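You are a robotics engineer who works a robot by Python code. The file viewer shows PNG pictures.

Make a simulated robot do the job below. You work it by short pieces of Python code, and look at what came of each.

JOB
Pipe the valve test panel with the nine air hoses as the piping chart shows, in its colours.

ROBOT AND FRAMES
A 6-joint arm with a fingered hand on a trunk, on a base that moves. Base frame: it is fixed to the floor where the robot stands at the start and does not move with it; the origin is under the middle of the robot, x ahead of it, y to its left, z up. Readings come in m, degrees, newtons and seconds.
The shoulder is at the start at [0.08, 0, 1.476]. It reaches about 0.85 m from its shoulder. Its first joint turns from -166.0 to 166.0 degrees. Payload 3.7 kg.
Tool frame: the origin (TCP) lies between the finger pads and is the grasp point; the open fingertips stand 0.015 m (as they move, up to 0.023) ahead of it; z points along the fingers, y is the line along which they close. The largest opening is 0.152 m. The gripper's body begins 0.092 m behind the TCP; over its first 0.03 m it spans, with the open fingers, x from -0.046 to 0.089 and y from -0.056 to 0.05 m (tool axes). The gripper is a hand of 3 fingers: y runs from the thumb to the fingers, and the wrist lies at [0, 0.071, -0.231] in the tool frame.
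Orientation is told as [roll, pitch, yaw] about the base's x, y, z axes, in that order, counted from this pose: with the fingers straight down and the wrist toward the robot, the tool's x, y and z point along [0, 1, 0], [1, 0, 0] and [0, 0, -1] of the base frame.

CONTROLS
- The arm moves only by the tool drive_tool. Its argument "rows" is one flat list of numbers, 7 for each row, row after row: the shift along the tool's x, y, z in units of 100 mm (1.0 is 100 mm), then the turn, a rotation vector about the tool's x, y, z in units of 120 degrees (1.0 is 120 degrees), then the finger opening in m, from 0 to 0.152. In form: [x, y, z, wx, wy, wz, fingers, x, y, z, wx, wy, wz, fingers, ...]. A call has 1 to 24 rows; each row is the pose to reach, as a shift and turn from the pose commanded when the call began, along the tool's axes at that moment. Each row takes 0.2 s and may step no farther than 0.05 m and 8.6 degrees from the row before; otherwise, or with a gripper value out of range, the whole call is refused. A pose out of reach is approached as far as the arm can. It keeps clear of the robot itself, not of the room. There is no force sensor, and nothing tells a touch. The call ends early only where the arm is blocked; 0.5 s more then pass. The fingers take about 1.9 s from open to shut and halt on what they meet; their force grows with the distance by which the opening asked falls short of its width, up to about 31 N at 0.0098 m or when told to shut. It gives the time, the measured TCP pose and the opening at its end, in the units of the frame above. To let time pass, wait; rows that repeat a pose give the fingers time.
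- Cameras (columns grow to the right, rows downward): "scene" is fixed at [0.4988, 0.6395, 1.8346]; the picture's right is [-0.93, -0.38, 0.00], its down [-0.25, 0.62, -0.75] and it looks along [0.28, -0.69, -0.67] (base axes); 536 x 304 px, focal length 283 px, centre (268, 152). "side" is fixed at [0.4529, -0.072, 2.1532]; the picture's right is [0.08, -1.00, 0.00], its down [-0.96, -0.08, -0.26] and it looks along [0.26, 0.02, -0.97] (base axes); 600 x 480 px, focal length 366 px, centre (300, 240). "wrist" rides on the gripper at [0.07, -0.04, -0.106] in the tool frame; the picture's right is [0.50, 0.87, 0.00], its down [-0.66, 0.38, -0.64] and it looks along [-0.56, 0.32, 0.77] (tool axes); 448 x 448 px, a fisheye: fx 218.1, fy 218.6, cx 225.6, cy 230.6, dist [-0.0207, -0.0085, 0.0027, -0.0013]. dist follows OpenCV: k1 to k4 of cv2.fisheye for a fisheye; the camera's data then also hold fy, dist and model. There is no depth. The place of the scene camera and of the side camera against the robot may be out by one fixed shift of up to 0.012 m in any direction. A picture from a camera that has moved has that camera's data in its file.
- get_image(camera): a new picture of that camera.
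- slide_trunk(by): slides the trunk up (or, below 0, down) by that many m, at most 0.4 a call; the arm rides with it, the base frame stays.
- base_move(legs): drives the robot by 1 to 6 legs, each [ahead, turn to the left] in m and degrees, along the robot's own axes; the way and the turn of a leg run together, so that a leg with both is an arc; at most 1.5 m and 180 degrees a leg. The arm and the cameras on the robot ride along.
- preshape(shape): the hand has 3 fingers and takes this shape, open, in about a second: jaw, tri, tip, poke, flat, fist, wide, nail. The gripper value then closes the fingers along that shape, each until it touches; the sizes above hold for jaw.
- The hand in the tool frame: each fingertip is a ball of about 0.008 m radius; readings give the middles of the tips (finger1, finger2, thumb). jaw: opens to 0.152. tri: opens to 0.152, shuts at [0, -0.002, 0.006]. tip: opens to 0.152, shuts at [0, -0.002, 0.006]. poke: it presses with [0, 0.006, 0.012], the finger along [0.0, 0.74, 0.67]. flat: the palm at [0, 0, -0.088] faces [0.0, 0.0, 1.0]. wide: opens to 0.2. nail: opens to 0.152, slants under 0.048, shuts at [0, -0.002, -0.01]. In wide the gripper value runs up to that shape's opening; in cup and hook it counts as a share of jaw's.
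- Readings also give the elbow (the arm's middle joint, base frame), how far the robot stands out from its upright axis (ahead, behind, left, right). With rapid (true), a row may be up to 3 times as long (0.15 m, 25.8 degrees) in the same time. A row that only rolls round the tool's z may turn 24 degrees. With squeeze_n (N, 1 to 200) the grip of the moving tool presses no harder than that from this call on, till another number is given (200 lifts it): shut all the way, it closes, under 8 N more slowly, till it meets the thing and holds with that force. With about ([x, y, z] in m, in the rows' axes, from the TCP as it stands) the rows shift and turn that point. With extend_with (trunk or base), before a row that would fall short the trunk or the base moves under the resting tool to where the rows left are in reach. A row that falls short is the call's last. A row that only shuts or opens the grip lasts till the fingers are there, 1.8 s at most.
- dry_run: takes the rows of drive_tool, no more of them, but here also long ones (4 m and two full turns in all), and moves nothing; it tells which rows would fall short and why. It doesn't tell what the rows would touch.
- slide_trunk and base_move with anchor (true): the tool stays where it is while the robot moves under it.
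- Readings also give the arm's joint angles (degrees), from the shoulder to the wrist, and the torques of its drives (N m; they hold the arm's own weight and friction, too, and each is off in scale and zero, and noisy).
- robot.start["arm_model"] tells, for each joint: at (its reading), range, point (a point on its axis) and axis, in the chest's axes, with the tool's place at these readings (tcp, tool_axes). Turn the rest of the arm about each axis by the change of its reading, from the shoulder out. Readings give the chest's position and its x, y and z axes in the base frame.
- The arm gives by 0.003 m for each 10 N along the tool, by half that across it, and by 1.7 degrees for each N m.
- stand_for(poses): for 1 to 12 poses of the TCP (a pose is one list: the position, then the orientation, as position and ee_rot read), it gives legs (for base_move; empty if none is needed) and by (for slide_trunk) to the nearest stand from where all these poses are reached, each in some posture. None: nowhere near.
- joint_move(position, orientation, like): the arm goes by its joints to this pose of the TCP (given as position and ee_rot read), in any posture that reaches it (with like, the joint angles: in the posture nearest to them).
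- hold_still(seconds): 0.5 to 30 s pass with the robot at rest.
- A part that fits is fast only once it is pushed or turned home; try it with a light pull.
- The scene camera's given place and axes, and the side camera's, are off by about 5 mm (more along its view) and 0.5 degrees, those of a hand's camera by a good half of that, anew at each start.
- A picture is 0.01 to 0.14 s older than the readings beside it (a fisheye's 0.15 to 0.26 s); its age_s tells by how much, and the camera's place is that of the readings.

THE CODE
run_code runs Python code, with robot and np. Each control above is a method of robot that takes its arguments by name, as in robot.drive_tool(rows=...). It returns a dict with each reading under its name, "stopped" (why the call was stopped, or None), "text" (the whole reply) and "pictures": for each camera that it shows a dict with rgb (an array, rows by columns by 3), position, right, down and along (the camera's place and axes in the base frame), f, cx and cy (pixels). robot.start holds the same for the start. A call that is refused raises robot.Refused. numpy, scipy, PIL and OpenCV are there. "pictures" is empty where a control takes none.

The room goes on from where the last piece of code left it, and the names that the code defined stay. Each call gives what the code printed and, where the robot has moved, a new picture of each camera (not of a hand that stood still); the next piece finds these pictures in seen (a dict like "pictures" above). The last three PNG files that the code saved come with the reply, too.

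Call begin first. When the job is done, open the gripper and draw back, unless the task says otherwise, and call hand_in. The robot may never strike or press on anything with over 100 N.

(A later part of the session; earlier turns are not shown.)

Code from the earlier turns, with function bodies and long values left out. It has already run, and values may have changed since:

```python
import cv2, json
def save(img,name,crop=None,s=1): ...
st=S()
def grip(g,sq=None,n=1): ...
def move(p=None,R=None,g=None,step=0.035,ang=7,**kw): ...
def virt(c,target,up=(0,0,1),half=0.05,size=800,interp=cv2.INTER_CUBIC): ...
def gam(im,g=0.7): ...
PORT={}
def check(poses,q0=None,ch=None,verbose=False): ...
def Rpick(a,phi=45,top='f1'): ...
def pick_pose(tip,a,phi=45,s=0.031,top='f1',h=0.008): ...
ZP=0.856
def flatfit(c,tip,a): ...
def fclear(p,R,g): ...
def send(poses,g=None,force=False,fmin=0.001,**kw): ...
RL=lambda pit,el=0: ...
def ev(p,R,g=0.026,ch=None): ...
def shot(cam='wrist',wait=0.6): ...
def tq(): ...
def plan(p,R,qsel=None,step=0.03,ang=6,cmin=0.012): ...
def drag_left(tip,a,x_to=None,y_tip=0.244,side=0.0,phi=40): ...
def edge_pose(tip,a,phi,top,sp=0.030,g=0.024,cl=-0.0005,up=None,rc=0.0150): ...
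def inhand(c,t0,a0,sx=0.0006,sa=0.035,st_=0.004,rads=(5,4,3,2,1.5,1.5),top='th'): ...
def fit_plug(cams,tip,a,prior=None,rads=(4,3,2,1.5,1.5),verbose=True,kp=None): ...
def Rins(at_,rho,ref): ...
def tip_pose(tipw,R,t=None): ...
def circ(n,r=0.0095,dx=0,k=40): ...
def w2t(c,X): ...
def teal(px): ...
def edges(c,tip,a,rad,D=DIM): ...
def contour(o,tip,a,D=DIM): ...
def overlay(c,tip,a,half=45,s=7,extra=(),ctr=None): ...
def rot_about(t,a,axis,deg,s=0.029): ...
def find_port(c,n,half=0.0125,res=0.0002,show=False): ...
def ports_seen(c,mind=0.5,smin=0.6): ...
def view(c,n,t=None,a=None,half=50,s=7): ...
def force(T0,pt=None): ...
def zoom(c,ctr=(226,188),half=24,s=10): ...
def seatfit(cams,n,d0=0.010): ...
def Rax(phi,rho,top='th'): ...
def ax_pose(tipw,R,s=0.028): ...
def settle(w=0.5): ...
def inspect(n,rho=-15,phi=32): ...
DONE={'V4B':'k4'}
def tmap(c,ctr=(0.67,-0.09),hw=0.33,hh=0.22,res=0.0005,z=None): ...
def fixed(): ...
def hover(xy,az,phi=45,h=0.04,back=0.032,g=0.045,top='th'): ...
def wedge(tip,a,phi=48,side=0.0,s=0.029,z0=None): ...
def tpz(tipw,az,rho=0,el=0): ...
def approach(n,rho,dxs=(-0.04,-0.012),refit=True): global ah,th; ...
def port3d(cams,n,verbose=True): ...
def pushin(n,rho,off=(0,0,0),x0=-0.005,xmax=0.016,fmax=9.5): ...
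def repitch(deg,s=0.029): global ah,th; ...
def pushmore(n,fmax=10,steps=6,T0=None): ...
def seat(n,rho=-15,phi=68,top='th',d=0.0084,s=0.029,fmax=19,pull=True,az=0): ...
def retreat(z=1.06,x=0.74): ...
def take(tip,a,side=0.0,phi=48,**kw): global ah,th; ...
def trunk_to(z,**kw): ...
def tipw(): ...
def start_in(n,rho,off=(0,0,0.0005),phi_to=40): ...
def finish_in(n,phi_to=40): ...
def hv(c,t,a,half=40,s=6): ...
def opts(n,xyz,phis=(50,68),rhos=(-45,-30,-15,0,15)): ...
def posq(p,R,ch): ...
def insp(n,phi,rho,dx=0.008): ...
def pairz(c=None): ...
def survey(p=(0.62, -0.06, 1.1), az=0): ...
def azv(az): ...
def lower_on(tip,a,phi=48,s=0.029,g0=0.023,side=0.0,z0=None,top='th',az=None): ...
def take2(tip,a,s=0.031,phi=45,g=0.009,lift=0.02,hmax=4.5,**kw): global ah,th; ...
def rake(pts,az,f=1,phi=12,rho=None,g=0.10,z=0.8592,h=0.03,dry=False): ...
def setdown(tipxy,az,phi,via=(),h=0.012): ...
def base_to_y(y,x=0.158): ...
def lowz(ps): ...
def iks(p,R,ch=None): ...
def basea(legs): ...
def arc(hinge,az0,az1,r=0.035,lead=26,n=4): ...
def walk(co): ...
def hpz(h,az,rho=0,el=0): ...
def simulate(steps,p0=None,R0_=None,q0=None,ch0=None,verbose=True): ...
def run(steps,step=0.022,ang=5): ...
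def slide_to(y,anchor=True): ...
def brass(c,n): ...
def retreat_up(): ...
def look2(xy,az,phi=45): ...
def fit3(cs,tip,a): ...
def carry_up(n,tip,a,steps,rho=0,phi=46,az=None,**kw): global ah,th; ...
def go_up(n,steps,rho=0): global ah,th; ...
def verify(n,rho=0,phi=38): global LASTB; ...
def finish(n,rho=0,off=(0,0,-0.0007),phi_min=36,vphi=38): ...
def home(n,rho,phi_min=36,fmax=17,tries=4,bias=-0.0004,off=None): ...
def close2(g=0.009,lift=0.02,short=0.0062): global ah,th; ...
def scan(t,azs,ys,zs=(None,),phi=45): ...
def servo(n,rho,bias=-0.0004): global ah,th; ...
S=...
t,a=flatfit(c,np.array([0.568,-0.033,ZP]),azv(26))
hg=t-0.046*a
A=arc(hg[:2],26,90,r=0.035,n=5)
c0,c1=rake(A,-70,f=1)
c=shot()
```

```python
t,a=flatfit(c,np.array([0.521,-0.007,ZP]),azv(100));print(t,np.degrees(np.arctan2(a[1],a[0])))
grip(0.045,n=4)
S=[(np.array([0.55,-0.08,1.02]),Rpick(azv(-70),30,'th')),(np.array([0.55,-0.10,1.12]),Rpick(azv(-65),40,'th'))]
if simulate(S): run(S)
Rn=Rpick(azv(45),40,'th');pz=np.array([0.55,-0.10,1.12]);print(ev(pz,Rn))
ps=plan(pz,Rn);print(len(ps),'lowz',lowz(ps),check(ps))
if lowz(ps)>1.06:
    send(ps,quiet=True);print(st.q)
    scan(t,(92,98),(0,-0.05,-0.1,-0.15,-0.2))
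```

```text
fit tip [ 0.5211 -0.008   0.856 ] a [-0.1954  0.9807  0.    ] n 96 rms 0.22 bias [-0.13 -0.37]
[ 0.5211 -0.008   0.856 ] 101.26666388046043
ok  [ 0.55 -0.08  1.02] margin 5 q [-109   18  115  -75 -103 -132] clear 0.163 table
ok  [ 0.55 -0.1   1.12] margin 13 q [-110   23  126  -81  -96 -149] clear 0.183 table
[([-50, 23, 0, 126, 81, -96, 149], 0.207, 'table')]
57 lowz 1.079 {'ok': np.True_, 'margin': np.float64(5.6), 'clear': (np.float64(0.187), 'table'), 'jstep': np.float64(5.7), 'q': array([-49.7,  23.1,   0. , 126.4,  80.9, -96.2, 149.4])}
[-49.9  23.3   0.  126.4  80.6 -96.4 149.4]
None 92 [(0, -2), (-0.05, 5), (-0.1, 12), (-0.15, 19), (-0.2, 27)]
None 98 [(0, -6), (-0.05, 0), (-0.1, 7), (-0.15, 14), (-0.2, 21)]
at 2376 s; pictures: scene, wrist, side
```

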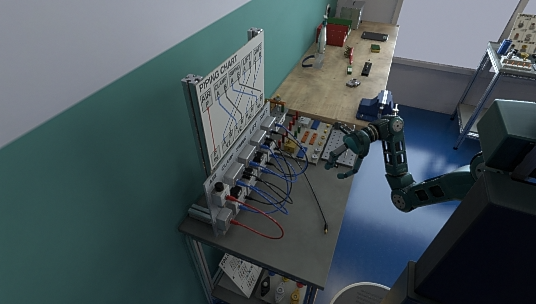

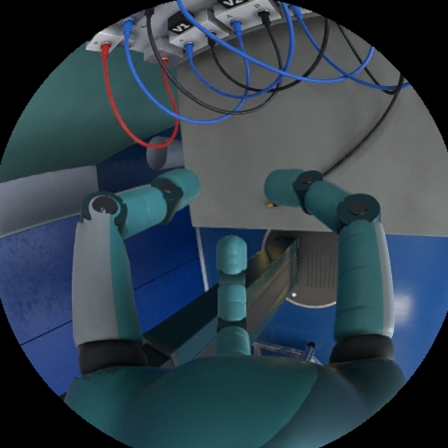

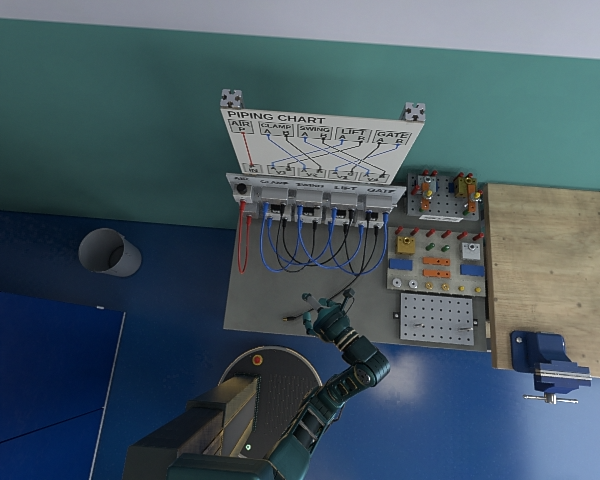

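```python
S=[(np.array([0.54,-0.08,1.02]),Rpick(azv(60),42,'th')),('y',-0.06),(np.array([0.53,-0.05,0.95]),Rpick(azv(82),44,'th')),('y',-0.15)]
if simulate(S):
    run(S);c,_=hover(t[:2],97,phi=44,h=0.035)
    t,a=flatfit(c,t,a);print(t,np.degrees(np.arctan2(a[1],a[0])))
    save(np.hstack([tmap(c,(0.55,-0.04),0.1,0.1,0.0004),cv2.resize(overlay(c,t,a,half=50,s=5),(500,500))]),'a.png')
    steps=[hpz([0.54,-0.09,0.92],88),hpz([0.565,-0.12,1.0],50),('y',0.125),hpz([0.60,-0.12,1.07],35),hpz([0.65,-0.11,1.115],22),hpz([0.70,-0.097,1.105],10),hpz([0.75,-0.093,1.09],0)]
    pp,R=pick_pose(t,azv(99),47,s=0.031,top='th',h=0.01)
    simulate([(pp+[0,0,0.03],R),(pp,R)]+steps+[hpz(PORT['SWB']+[-0.033,0,0],0,0)])
```

```text
ok  [ 0.54 -0.08  1.02] margin 13 q [ -51   16  109   89 -102  124] clear 0.185 table
ok  ('y', -0.06) margin 14 q [-67   7 121  79 -89 129] clear 0.185 table
ok  [ 0.53 -0.05  0.95] margin 13 q [ -71   12   96   88 -102  108] clear 0.128 table
ok  ('y', -0.15) margin 14 q [-85   9 101  83 -89 110] clear 0.128 table
base [0.1537, -0.0597, -89.9] drift mm [ 0.1  1.9 -1.5] deg [ 0.1 -0.   0.3] dt 2.9 q [-66.3   7.4   0.  120.6  79.9 -89.9 128.3]
base [0.155, -0.1485, -90.2] drift mm [0.4 1.  0.2] deg [-0.1  0.2 -0.2] dt 2.6 q [-84.5   8.9   0.  101.   83.2 -89.4 110.2]
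q [ -86.4   16.7    0.    76.5   84.7 -100.7   92.3]
fit tip [ 0.5213 -0.0088  0.856 ] a [-0.1773  0.9842 -0.    ] n 87 rms 0.22 bias [-0.08 -0.41]
[ 0.5213 -0.0088  0.856 ] 100.214326478628
ok  [ 0.526 -0.038  0.9  ] margin 12 q [ -86   18   74   87 -103   92] clear 0.073 table
ok  [ 0.526 -0.038  0.87 ] margin 12 q [ -86   19   66   86 -102   84] clear 0.043 table
ok  [ 0.541 -0.074  0.939] margin 13 q [-80  14  87  90 -98 101] clear 0.06 table
ok  [ 0.575 -0.108  1.019] margin 20 q [-79   1 122  71 -66 128] clear 0.108 pin
ok  ('y', 0.125) margin 16 q [-41  24  90  93 -99 114] clear 0.178 pin
ok  [ 0.613 -0.111  1.089] margin 20 q [-44  24 106  83 -84 131] clear 0.189 table
ok  [ 0.665 -0.104  1.134] margin 28 q [-53  27 113  65 -72 144] clear 0.201 table
ok  [ 0.716 -0.094  1.124] margin 21 q [-62  26 111  45 -59 151] clear 0.187 cSWB
ok  [ 0.766 -0.093  1.109] margin 12 q [-70  29 103  27 -46 160] clear 0.137 up
ok  [ 0.831 -0.093  1.104] margin 13 q [-73  37  85  29 -37 156] clear 0.076 up
at 2385 s; pictures: scene, wrist, side, a.png
```

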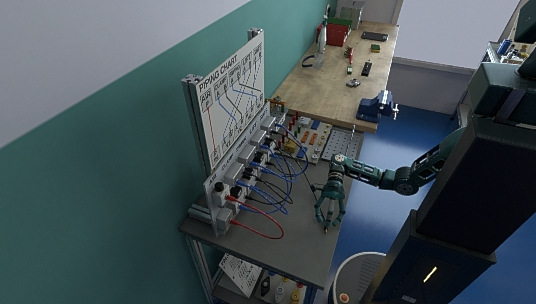

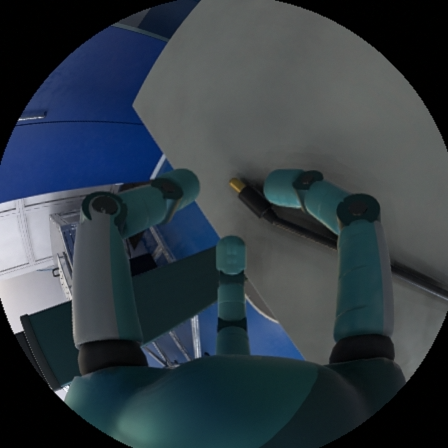

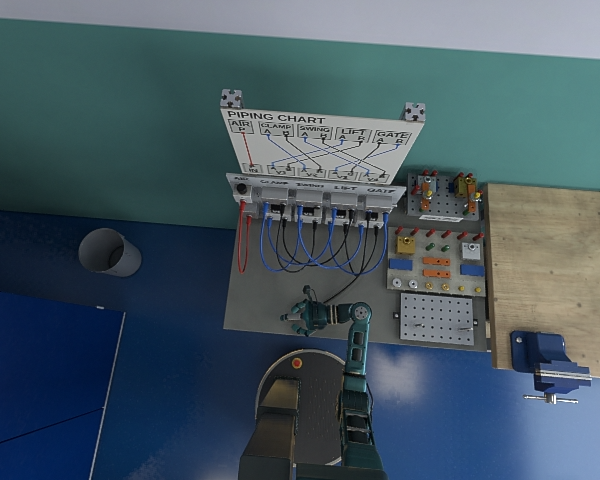

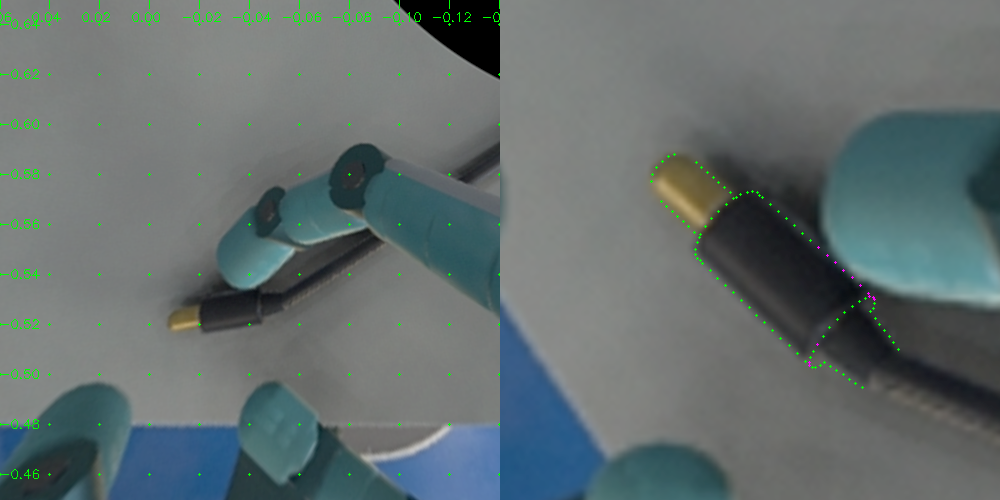

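```python
print(carry_up('SWB',t,a,steps,phi=47,az=100))
```

```text
ok  [ 0.526 -0.038  0.9  ] margin 11 q [ -86   19   73   87 -104   91] clear 0.073 table
ok  [ 0.526 -0.038  0.87 ] margin 11 q [ -86   20   64   86 -103   84] clear 0.043 table
ok  [ 0.541 -0.074  0.939] margin 13 q [-80  14  87  90 -98 101] clear 0.06 table
ok  [ 0.575 -0.108  1.019] margin 20 q [-79   1 122  71 -66 128] clear 0.108 pin
ok  ('y', 0.125) margin 16 q [-41  24  90  93 -99 114] clear 0.178 pin
ok  [ 0.613 -0.111  1.089] margin 20 q [-44  24 106  83 -84 131] clear 0.189 table
ok  [ 0.665 -0.104  1.134] margin 28 q [-53  27 113  65 -72 144] clear 0.201 table
ok  [ 0.716 -0.094  1.124] margin 21 q [-62  26 111  45 -59 151] clear 0.187 cSWB
ok  [ 0.766 -0.093  1.109] margin 12 q [-70  29 103  27 -46 160] clear 0.137 up
ok  [ 0.831 -0.093  1.104] margin 13 q [-73  37  85  29 -37 156] clear 0.076 up
fit tip [ 0.5206 -0.0089  0.856 ] a [-0.1842  0.9829 -0.    ] n 66 rms 0.23 bias [-0.11 -0.19]
[(3.0, [862.4, 862.3], -0.2), (0.0, [859.1, 859.0], 1.2), (-1.5, [858.6, 858.6], 3.0), (-3.0, [858.9, 858.3], 7.9)]
fit tip [ 0.0007 -0.0104  0.0316] a [ 0.0051 -0.6799  0.7333] n 70 rms 0.22 bias [-0.01 -0.1 ]
pair above axis 2.9 lateral -0.6 station 31.3 32.2
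0.0151 [[11.5, 6.6, 5.0], [-11.7, 6.4, 4.4], [0.0, -6.4, 0.9]]
0.0143 [[11.5, 6.6, 5.0], [-11.7, 6.4, 4.4], [-0.3, -1.3, -1.3]]
0.0136 [[11.5, 6.6, 5.0], [-11.7, 6.4, 4.4], [-0.3, -3.2, -0.3]]
fit tip [-0.001  -0.0106  0.0325] a [-0.0254 -0.6196  0.7845] n 39 rms 0.24 bias [-0.28 -0.04]
[(32.5, [11.7, -3.0, -2.0]), (32.3, [-11.5, -3.0, -2.8]), (30.3, [-0.1, -11.4, -9.0])]
held True
base [0.1589, 0.1306, -89.8] drift mm [-1.8  1.1  0.8] deg [ 0.   0.3 -0. ] dt 5.9 q [-40.3  24.4   0.   89.   92.3 -99.2 113.6]
0.0139 [[10.4, 5.6, 3.1], [-11.6, 5.2, 4.2], [0.3, -2.1, -1.3]]
fit tip [-0.0009 -0.0111  0.0316] a [-0.0114 -0.7029  0.7112] n 33 rms 0.24 bias [-0.19 -0.17]
fit tip [ 0.0002 -0.0121  0.0305] a [ 0.0218 -0.7407  0.6715] n 36 rms 0.33 bias [-0.02 -0.19]
-0.03 tip-port [-29.8  -1.3   1.8] axis [ 0.998 -0.033  0.055] port (array([ 0.    ,  0.0002, -0.0006]), 0.7903137803077698, 0.8460856080055237)
fit tip [ 0.0004 -0.0115  0.0308] a [ 0.0222 -0.7285  0.6847] n 37 rms 0.35 bias [ 0.27 -0.16]
-0.012 tip-port [-12.6  -0.4  -0.3] axis [ 1.    -0.001 -0.016] port (array([ 0.    ,  0.0006, -0.0012]), 0.8336182832717896, 0.9430028796195984)
q [-71.1  37.7   0.   88.6  27.2 -47.6 159.6] [[10.4, 5.6, 3.1], [-11.6, 5.2, 4.2], [0.3, -2.1, -1.3]]
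[(np.float64(31.2), np.float64(13.6), [10.7, -5.6, -6.3]), (np.float64(30.6), np.float64(13.8), [-11.3, -5.6, -5.6]), (np.float64(28.8), np.float64(17.0), [0.5, -11.6, -12.4])]
True
at 2416 s; pictures: scene, wrist, side, a.png, b.png
```

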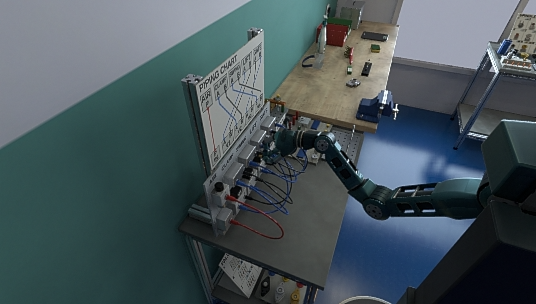

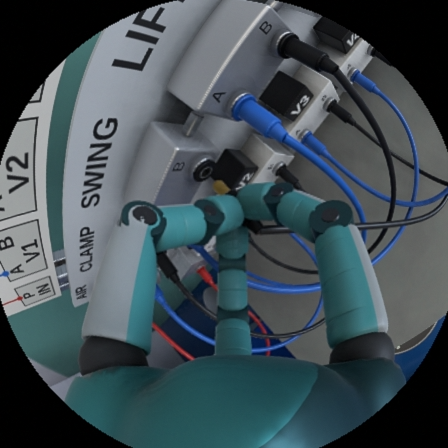

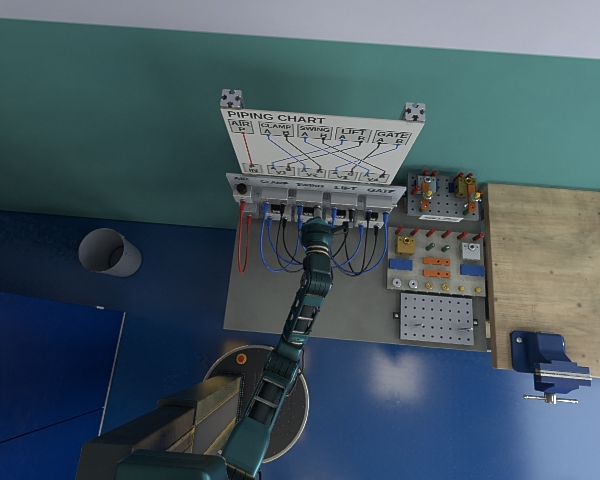

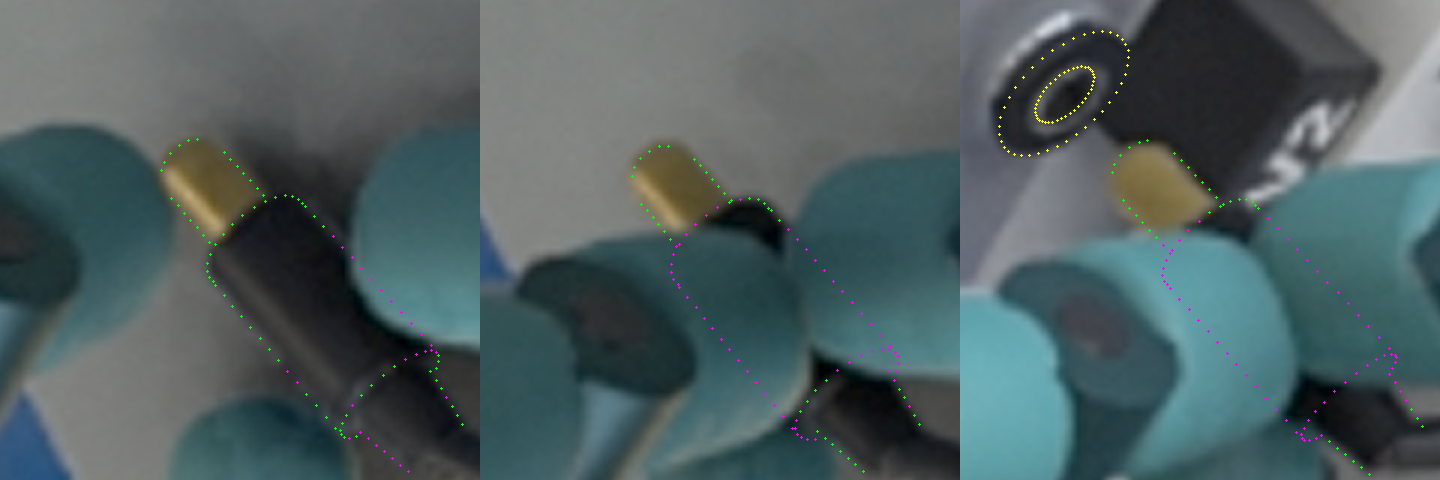

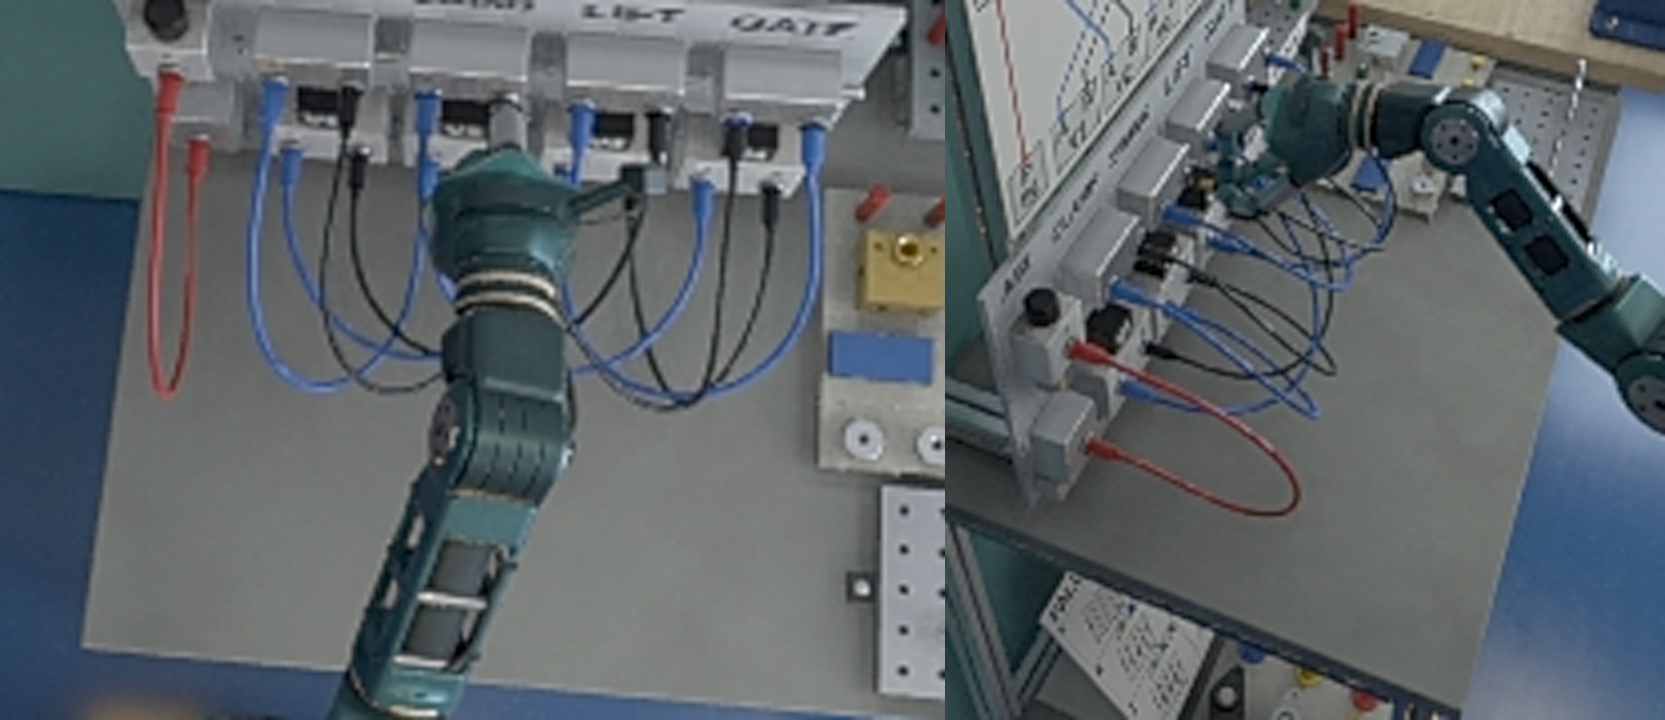

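```python
print(finish('SWB'))
```

```text
fit tip [ 0.     -0.0113  0.0317] a [ 0.0099 -0.7135  0.7006] n 36 rms 0.31 bias [ 0.21 -0.04]
servo e [-1.4  2.1] e0 [-0.6  1.3] ncc 0.77 cor [-0.9  1.2] u [ 0.5  -0.87]
[(0, -0.3, [-0.1, -0.0, -0.3]), (2, 2.4, [-0.6, 0.0, -0.2]), (4, 2.4, [-2.0, -0.7, -1.0]), (6, 3.8, [-3.1, -0.8, -0.8]), (8, 5.5, [-5.2, -0.2, -0.6]), (10, 7.7, [-5.3, -0.5, -0.9]), (12, 7.8, [-6.1, -0.4, -1.1]), (14, 8.2, [-9.3, -0.5, -1.6]), (16, 9.6, [-11.7, 0.0, -2.0]), (18, 11.1, [-10.8, -0.3, -2.2]), (20, 13.0, [-12.5, -0.5, -2.1]), (22, 14.2, [-12.0, -0.6, -2.4]), (24, 18.3, [-12.2, -0.5, -2.7])] [[10.4, 5.6, 3.1], [-11.6, 5.2, 4.2], [0.3, -2.1, -1.3]]
SWB brass mm2 21.0
True
at 2437 s; pictures: scene, wrist, side, a.png, b.png
```

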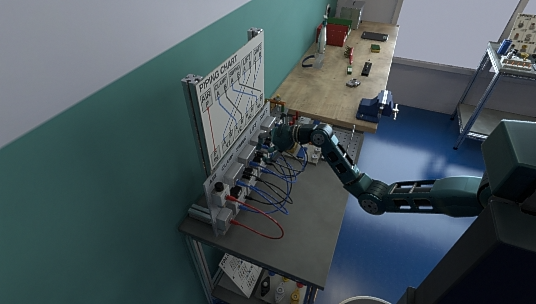

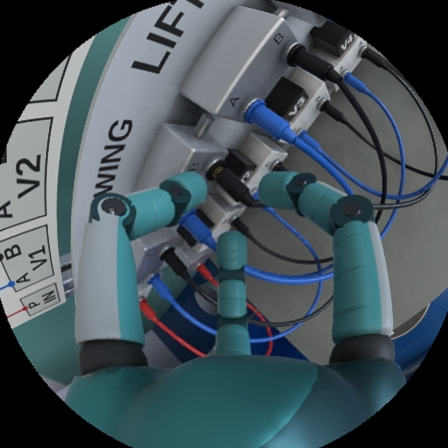

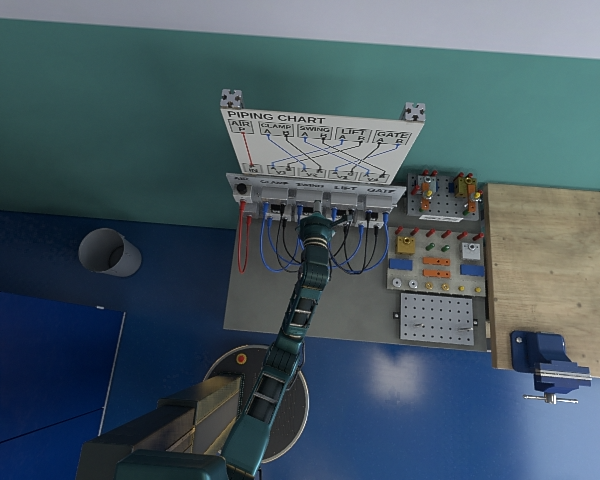

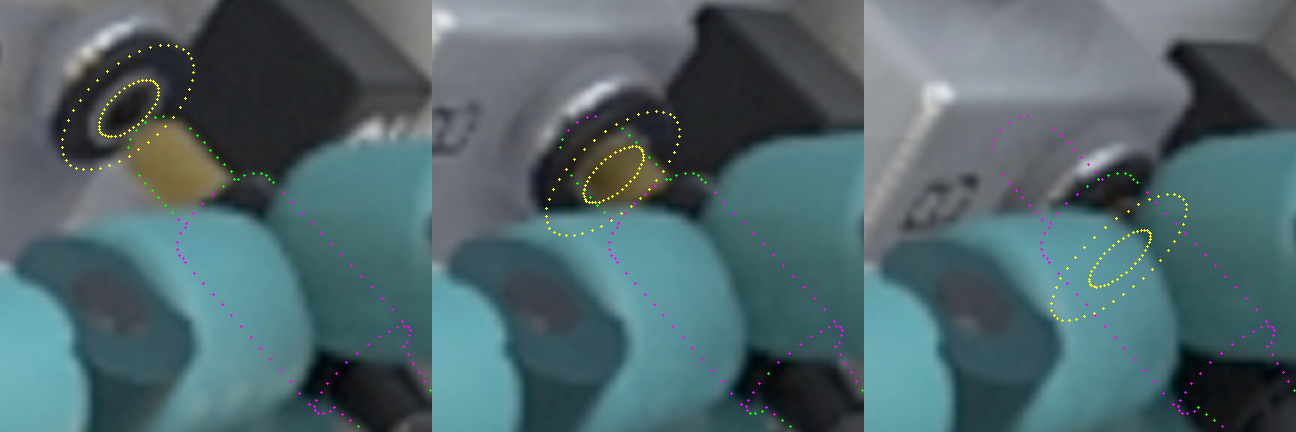

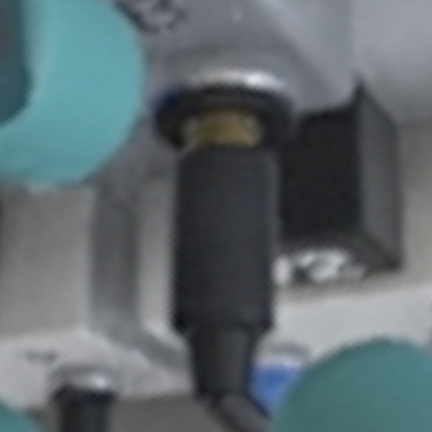

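```python
im0=seat('SWB',0,phi=62,d=0.009);save(im0,'a.png');save(verify('SWB',0,38),'b.png')
```

```text
plug vs expected [ 0.7 -1.1 -0.1]
gripped 0.0118 [[9.7, 6.2, 4.5], [-11.0, 6.1, 6.3], [0.1, -11.1, 3.8]]
push (cmd,moved,N) [(3, 0.4, 5.4, [1.2, 0.3]), (5, 0.8, 6.9, [0.7, -0.7]), (7, 1.9, 11.7, [1.1, -1.1]), (9, 2.0, 13.3, [1.2, -0.4]), (11, 5.4, 12.1, [0.9, -1.0]), (13, 4.6, 13.7, [0.9, -0.6]), (15, 4.9, 17.0, [0.7, -0.6])]
light pull: moved -0.3 N 3.4
net travel 5.2 [[8.7, 5.1, 4.2], [-11.7, 6.6, 5.2], [0.3, -11.9, 3.6]]
SWB brass mm2 0.0
at 2461 s; pictures: scene, wrist, side, a.png, b.png
```

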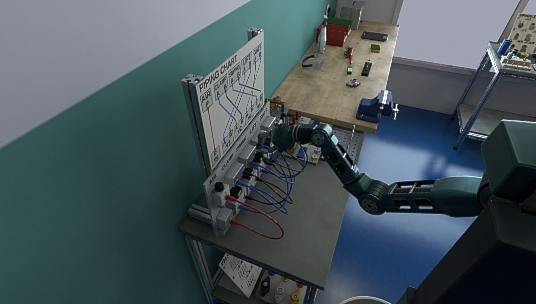

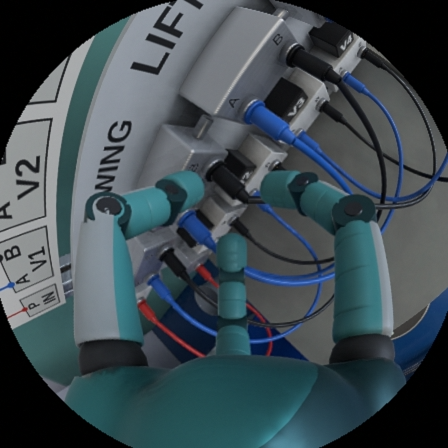

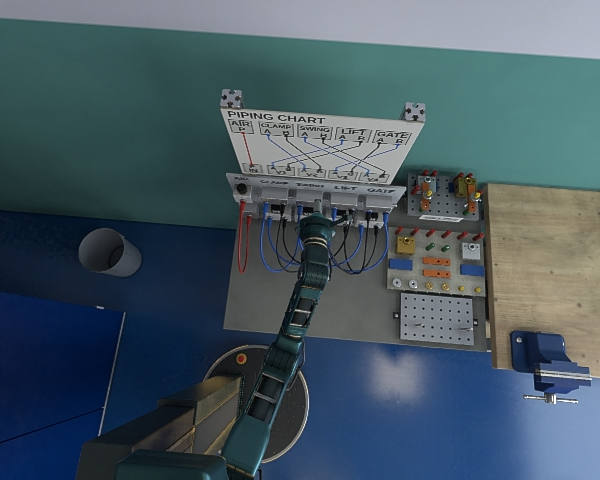

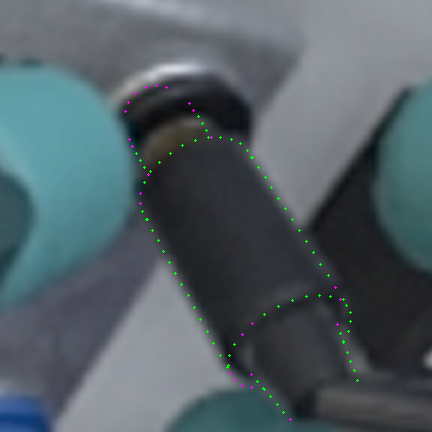

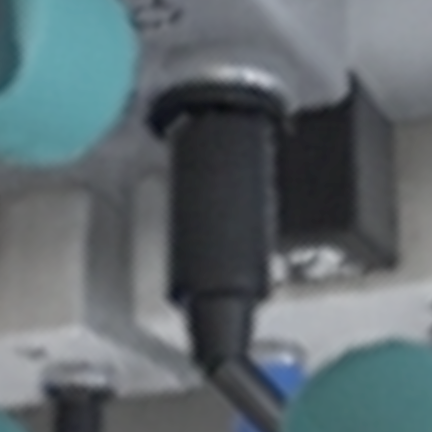

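```python
DONE['SWB']='k4'
move(st.cp+[-0.015,0,0.03],quiet=True)
Rv=Rax(38,0);print(st.cp,fclear(st.cp,Rv,0.045))
SH=[]
def at_y(y):
    bx,by,h=st.r['robot x, y, heading']
    move([0.785,st.cp[1],1.155],Rv,quiet=True)
    slide_to(y+0.22,anchor=False)
    move([0.795,y,1.145],Rv,quiet=True);c=shot();SH.append(c);print(round(y,3),st.r['robot x, y, heading'],np.round(c['position'],3))
for y in (-0.17,-0.27,-0.22,-0.11,-0.06,-0.005,0.04,0.095,0.165): at_y(y)
```

```text
[ 0.7947 -0.093   1.1448] (0.04880053131768202, 'up')
base [0.1559, 0.0504, -89.7] p [ 0.7844 -0.179   1.1541] [0.324, 0.268, 0.665, 0.304]
-0.17 [0.1559, 0.0505, -89.6] [ 0.764 -0.232  1.252]
base [0.1568, -0.0519, -90.2] p [ 0.7835 -0.27    1.1569] [0.309, 0.268, 0.665, 0.304]
-0.27 [0.1568, -0.0519, -90.2] [ 0.764 -0.335  1.25 ]
base [0.1558, 0.0, -89.9] p [ 0.7842 -0.2157  1.1539] [0.312, 0.268, 0.666, 0.304]
-0.22 [0.1558, -0.0002, -89.9] [ 0.765 -0.283  1.251]
base [0.1554, 0.1095, -90.1] p [ 0.7847 -0.1147  1.1551] [0.318, 0.268, 0.666, 0.304]
-0.11 [0.1554, 0.1096, -90.1] [ 0.764 -0.171  1.252]
base [0.1558, 0.1638, -90.1] p [ 0.7864 -0.0563  1.1536] [0.311, 0.268, 0.666, 0.304]
-0.06 [0.1558, 0.1637, -90.1] [ 0.763 -0.123  1.252]
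base [0.1555, 0.2136, -90.0] p [ 0.7848 -0.0069  1.1553] [0.315, 0.268, 0.665, 0.304]
-0.005 [0.1555, 0.2134, -90.0] [ 0.764 -0.069  1.251]
base [0.1549, 0.2575, -90.0] p [0.7847 0.0551 1.1566] [0.3, 0.268, 0.665, 0.304]
0.04 [0.1549, 0.257, -90.0] [ 0.764 -0.028  1.251]
base [0.1579, 0.3187, -90.1] p [0.7851 0.0871 1.1538] [0.328, 0.268, 0.665, 0.304]
0.095 [0.1579, 0.3186, -90.1] [0.763 0.031 1.251]
base [0.1546, 0.3871, -89.8] p [0.7847 0.1638 1.1551] [0.32, 0.268, 0.664, 0.304]
0.165 [0.1546, 0.387, -89.8] [0.764 0.101 1.251]
at 2495 s; pictures: scene, wrist, side
```

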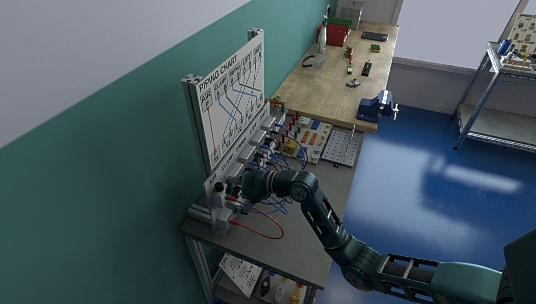

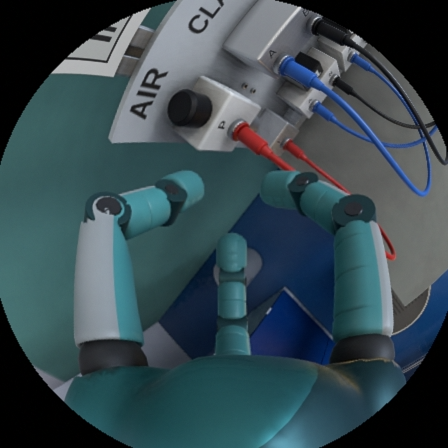

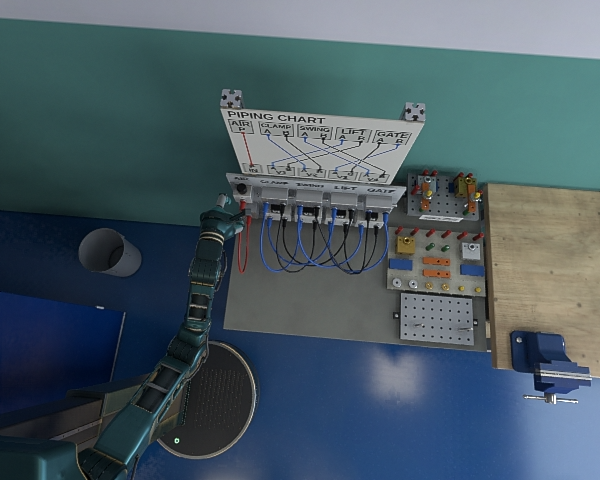

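```python
UP=['AIR','CLA','CLB','SWA','SWB','LIA','LIB','GAA','GAB'];LO=['IN','V1A','V1B','V2A','V2B','V3A','V3B','V4A','V4B']
def tile(n,dy,size=260):
    c=min(SH,key=lambda c:abs(PORT[n][1]-c['position'][1]-dy))
    im=np.ascontiguousarray(gam(virt(c,PORT[n]-[0.012,0,0],up=(1,0,0),half=0.028,size=size)['rgb']));cv2.putText(im,n,(5,18),0,0.6,(0,255,0),2);return im
def sheet(L,dy):
    T=[tile(n,dy) for n in L];T.append(np.zeros_like(T[0]));return np.vstack([np.hstack(T[:5]),np.hstack(T[5:])])
save(sheet(UP,0.02),'a.png');save(sheet(LO,0.04),'b.png');save(sheet(LO,-0.04),'c.png')
```

```text
at 2495 s; pictures: a.png, b.png, c.png
```

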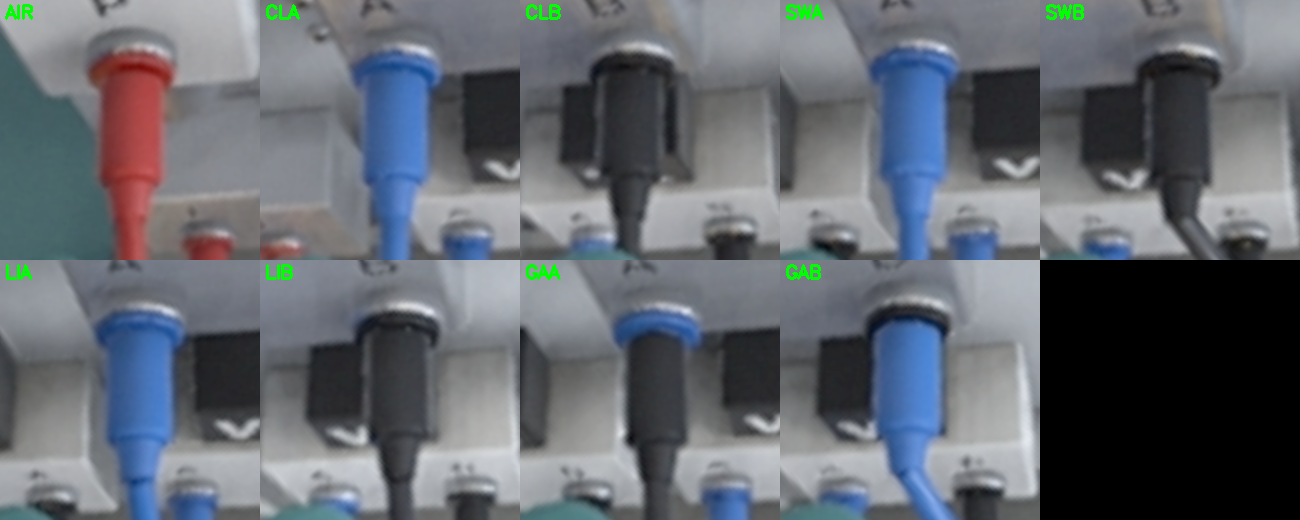

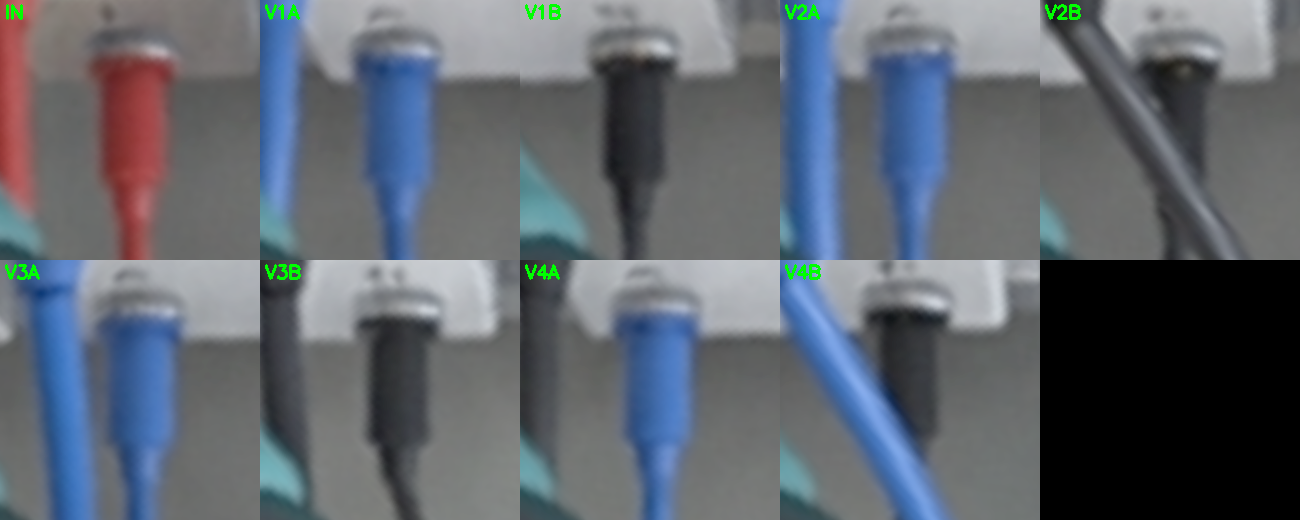

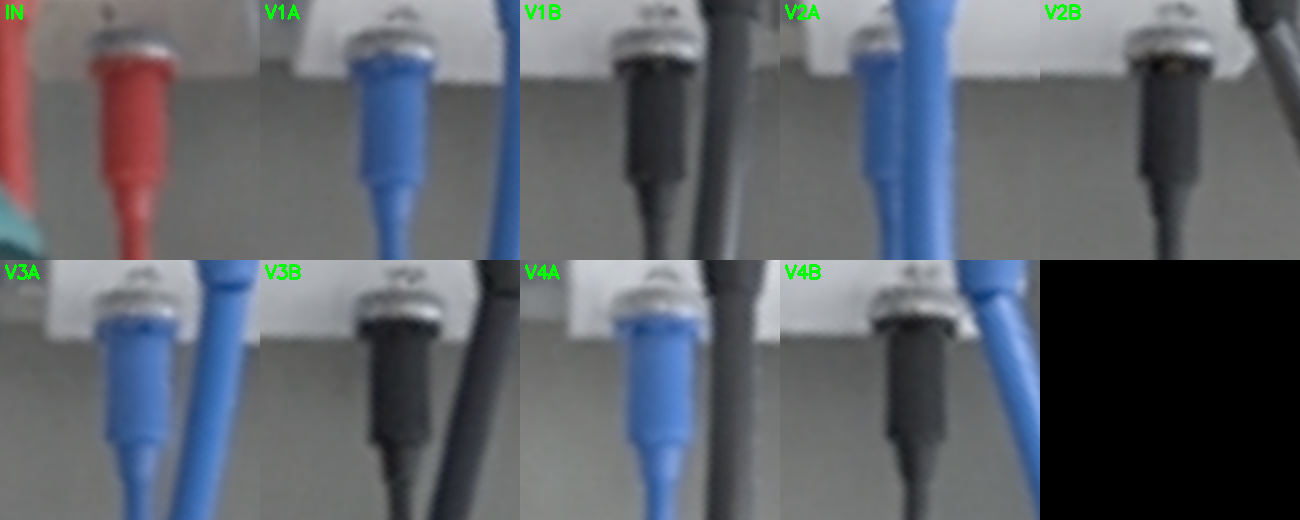

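```python
def depth(n):
    out=[]
    for c in SH:
        dy=PORT[n][1]-c['position'][1]
        if -0.075<dy<0.075:
            t0=PORT[n]+[0.013,0,0];a0=np.array([1.,0,0])
            try:
                t,a=fit_plug([c],t0,a0,prior=lambda t,a:np.r_[(t[2]-t0[2])/1e-4,(t[1]-t0[1])/0.002,(a-a0)/0.01],rads=(3,2,1.5),verbose=False);out.append(round((t-PORT[n])[0]*1000,1))
            except Exception as e: out.append(None)
    return out
for n in UP+LO: print(n,[None if x is None else float(x) for x in depth(n)])
T=[]
for n in ('V2B','V1B'):
    cs=sorted(SH,key=lambda c:abs(PORT[n][1]-c['position'][1]))[:4]
    T.append(np.hstack([gam(virt(c,PORT[n]-[0.008,0,0],up=(1,0,0),half=0.024,size=320)['rgb']) for c in cs]))
save(np.vstack(T),'a.png')
```

```text
AIR [17.1]
CLA [17.4, 17.7]
CLB [13.1, 15.1]
SWA [13.8, 13.7, 15.7]
SWB [12.9, 15.9, 14.0]
LIA [17.5, 16.1]
LIB [13.8, 15.1, 14.7]
GAA [12.9, 12.7]
GAB [14.0, 15.7, 13.7]
IN [16.7]
V1A [16.6, 16.8]
V1B [17.2, 17.0]
V2A [17.3, 17.7, 17.3]
V2B [16.7, 17.5, 17.8]
V3A [16.4, 16.6]
V3B [16.9, 16.6, 16.9]
V4A [16.9, 17.2]
V4B [17.3, 18.8, 17.3]
at 2495 s; pictures: a.png
```

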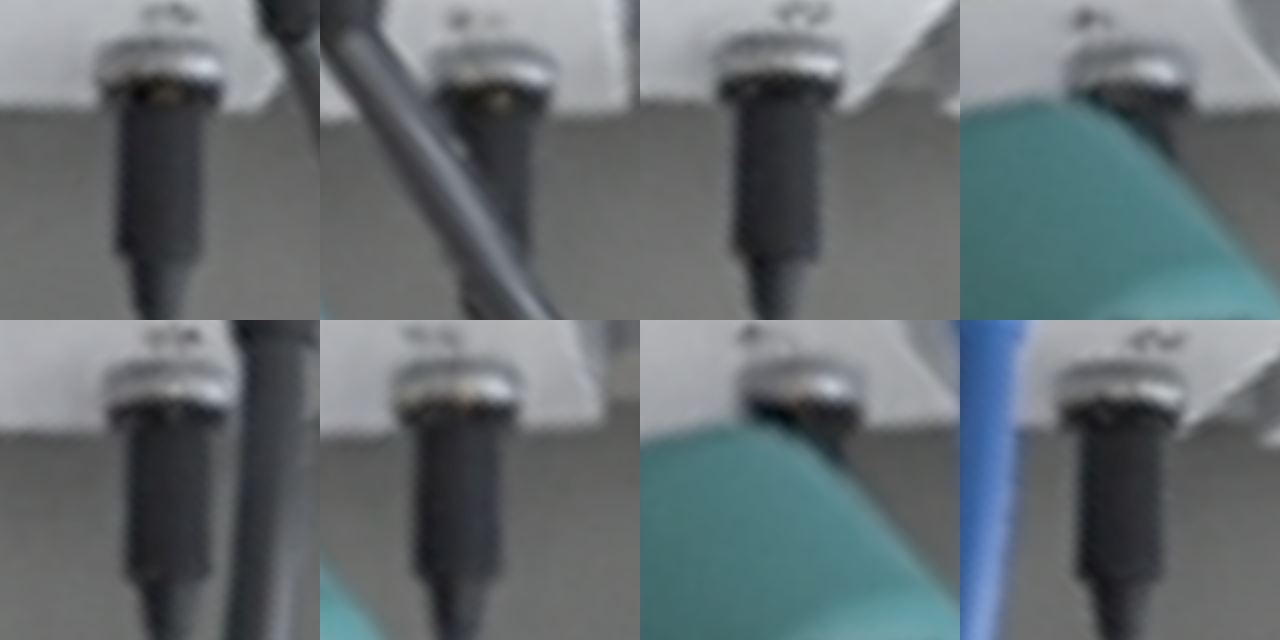

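```python
def depth(n):
    out=[]
    for c in SH:
        dy=PORT[n][1]-c['position'][1]
        if -0.06<dy<0.075:
            t0=PORT[n]+[0.016,0,0];a0=np.array([1.,0,0])
            t,a=fit_plug([c],t0,a0,prior=lambda t,a:np.r_[(t[2]-t0[2])/1e-4,(t[1]-t0[1])/0.002,(a-a0)/0.01],rads=(3,2,1.5),verbose=False);out.append(float(round((t-PORT[n])[0]*1000,1)))
    return out
for n in UP: print(n,depth(n))
S=[(np.array([0.70,0.165,1.19]),Rv),(np.array([0.62,0.10,1.22]),Rpick(azv(20),50,'th')),('y',0.25),(np.array([0.62,-0.02,1.25]),Rpick(azv(15),65,'th'))]
if simulate(S):
    run(S);c=shot()
    save(gam(virt(c,np.array([0.90,-0.085,1.33]),up=(0,0,1),half=0.25,size=900)['rgb']),'a.png')
    s=shot('side',0);save(gam(cv2.resize(s['rgb'][100:290,215:435],None,fx=6,fy=6,interpolation=cv2.INTER_CUBIC)),'b.png')
```

```text
AIR [17.7]
CLA [17.4, 17.9]
CLB [17.6, 18.0]
SWA [18.6, 18.7]
SWB [17.4, 18.8]
LIA [17.8, 17.6]
LIB [17.8, 18.1]
GAA [18.0, 17.8]
GAB [15.7, 17.9]
BAD [0.7   0.165 1.19 ] margin 0 q [-68  39 119  22 -81 172] clear 0.124 air
ok  [0.62 0.1  1.22] margin 3 q [-42  37 117  70 -81 156] clear 0.202 table
ok  ('y', 0.25) margin 2 q [-60  30 137  51 -82 170] clear 0.194 table
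ok  [ 0.62 -0.02  1.25] margin 4 q [-42  29 125  71 -65 155] clear 0.198 table
at 2495 s; pictures: none, as the robot has not moved
```

```python
S=[(np.array([0.75,0.165,1.165]),Rpick(azv(5),46,'th')),(np.array([0.62,0.12,1.19]),Rpick(azv(22),58,'th')),('y',0.25),(np.array([0.64,-0.02,1.22]),Rpick(azv(15),72,'th'))]
if simulate(S):
    run(S);c=shot()
    save(gam(virt(c,np.array([0.90,-0.085,1.33]),up=(0,0,1),half=0.25,size=900)['rgb']),'a.png')
    s=shot('side',0);save(gam(cv2.resize(s['rgb'][100:290,215:435],None,fx=6,fy=6,interpolation=cv2.INTER_CUBIC)),'b.png')
```

```text
ok  [0.75  0.165 1.165] margin 8 q [-67  35 108  32 -62 162] clear 0.13 air
ok  [0.62 0.12 1.19] margin 13 q [-42  28 118  78 -72 146] clear 0.179 air
ok  ('y', 0.25) margin 10 q [-61  18 137  57 -67 159] clear 0.201 table
ok  [ 0.64 -0.02  1.22] margin 13 q [-45  23 119  81 -55 138] clear 0.203 table
base [0.1561, 0.254, -90.1] drift mm [ 1.9 -0.9 -1.1] deg [-0.2 -0.1  0.1] dt 3.4 q [-61.4  17.9   0.  136.6  56.7 -66.6 158.5]
at 2504 s; pictures: scene, wrist, side, a.png, b.png
```

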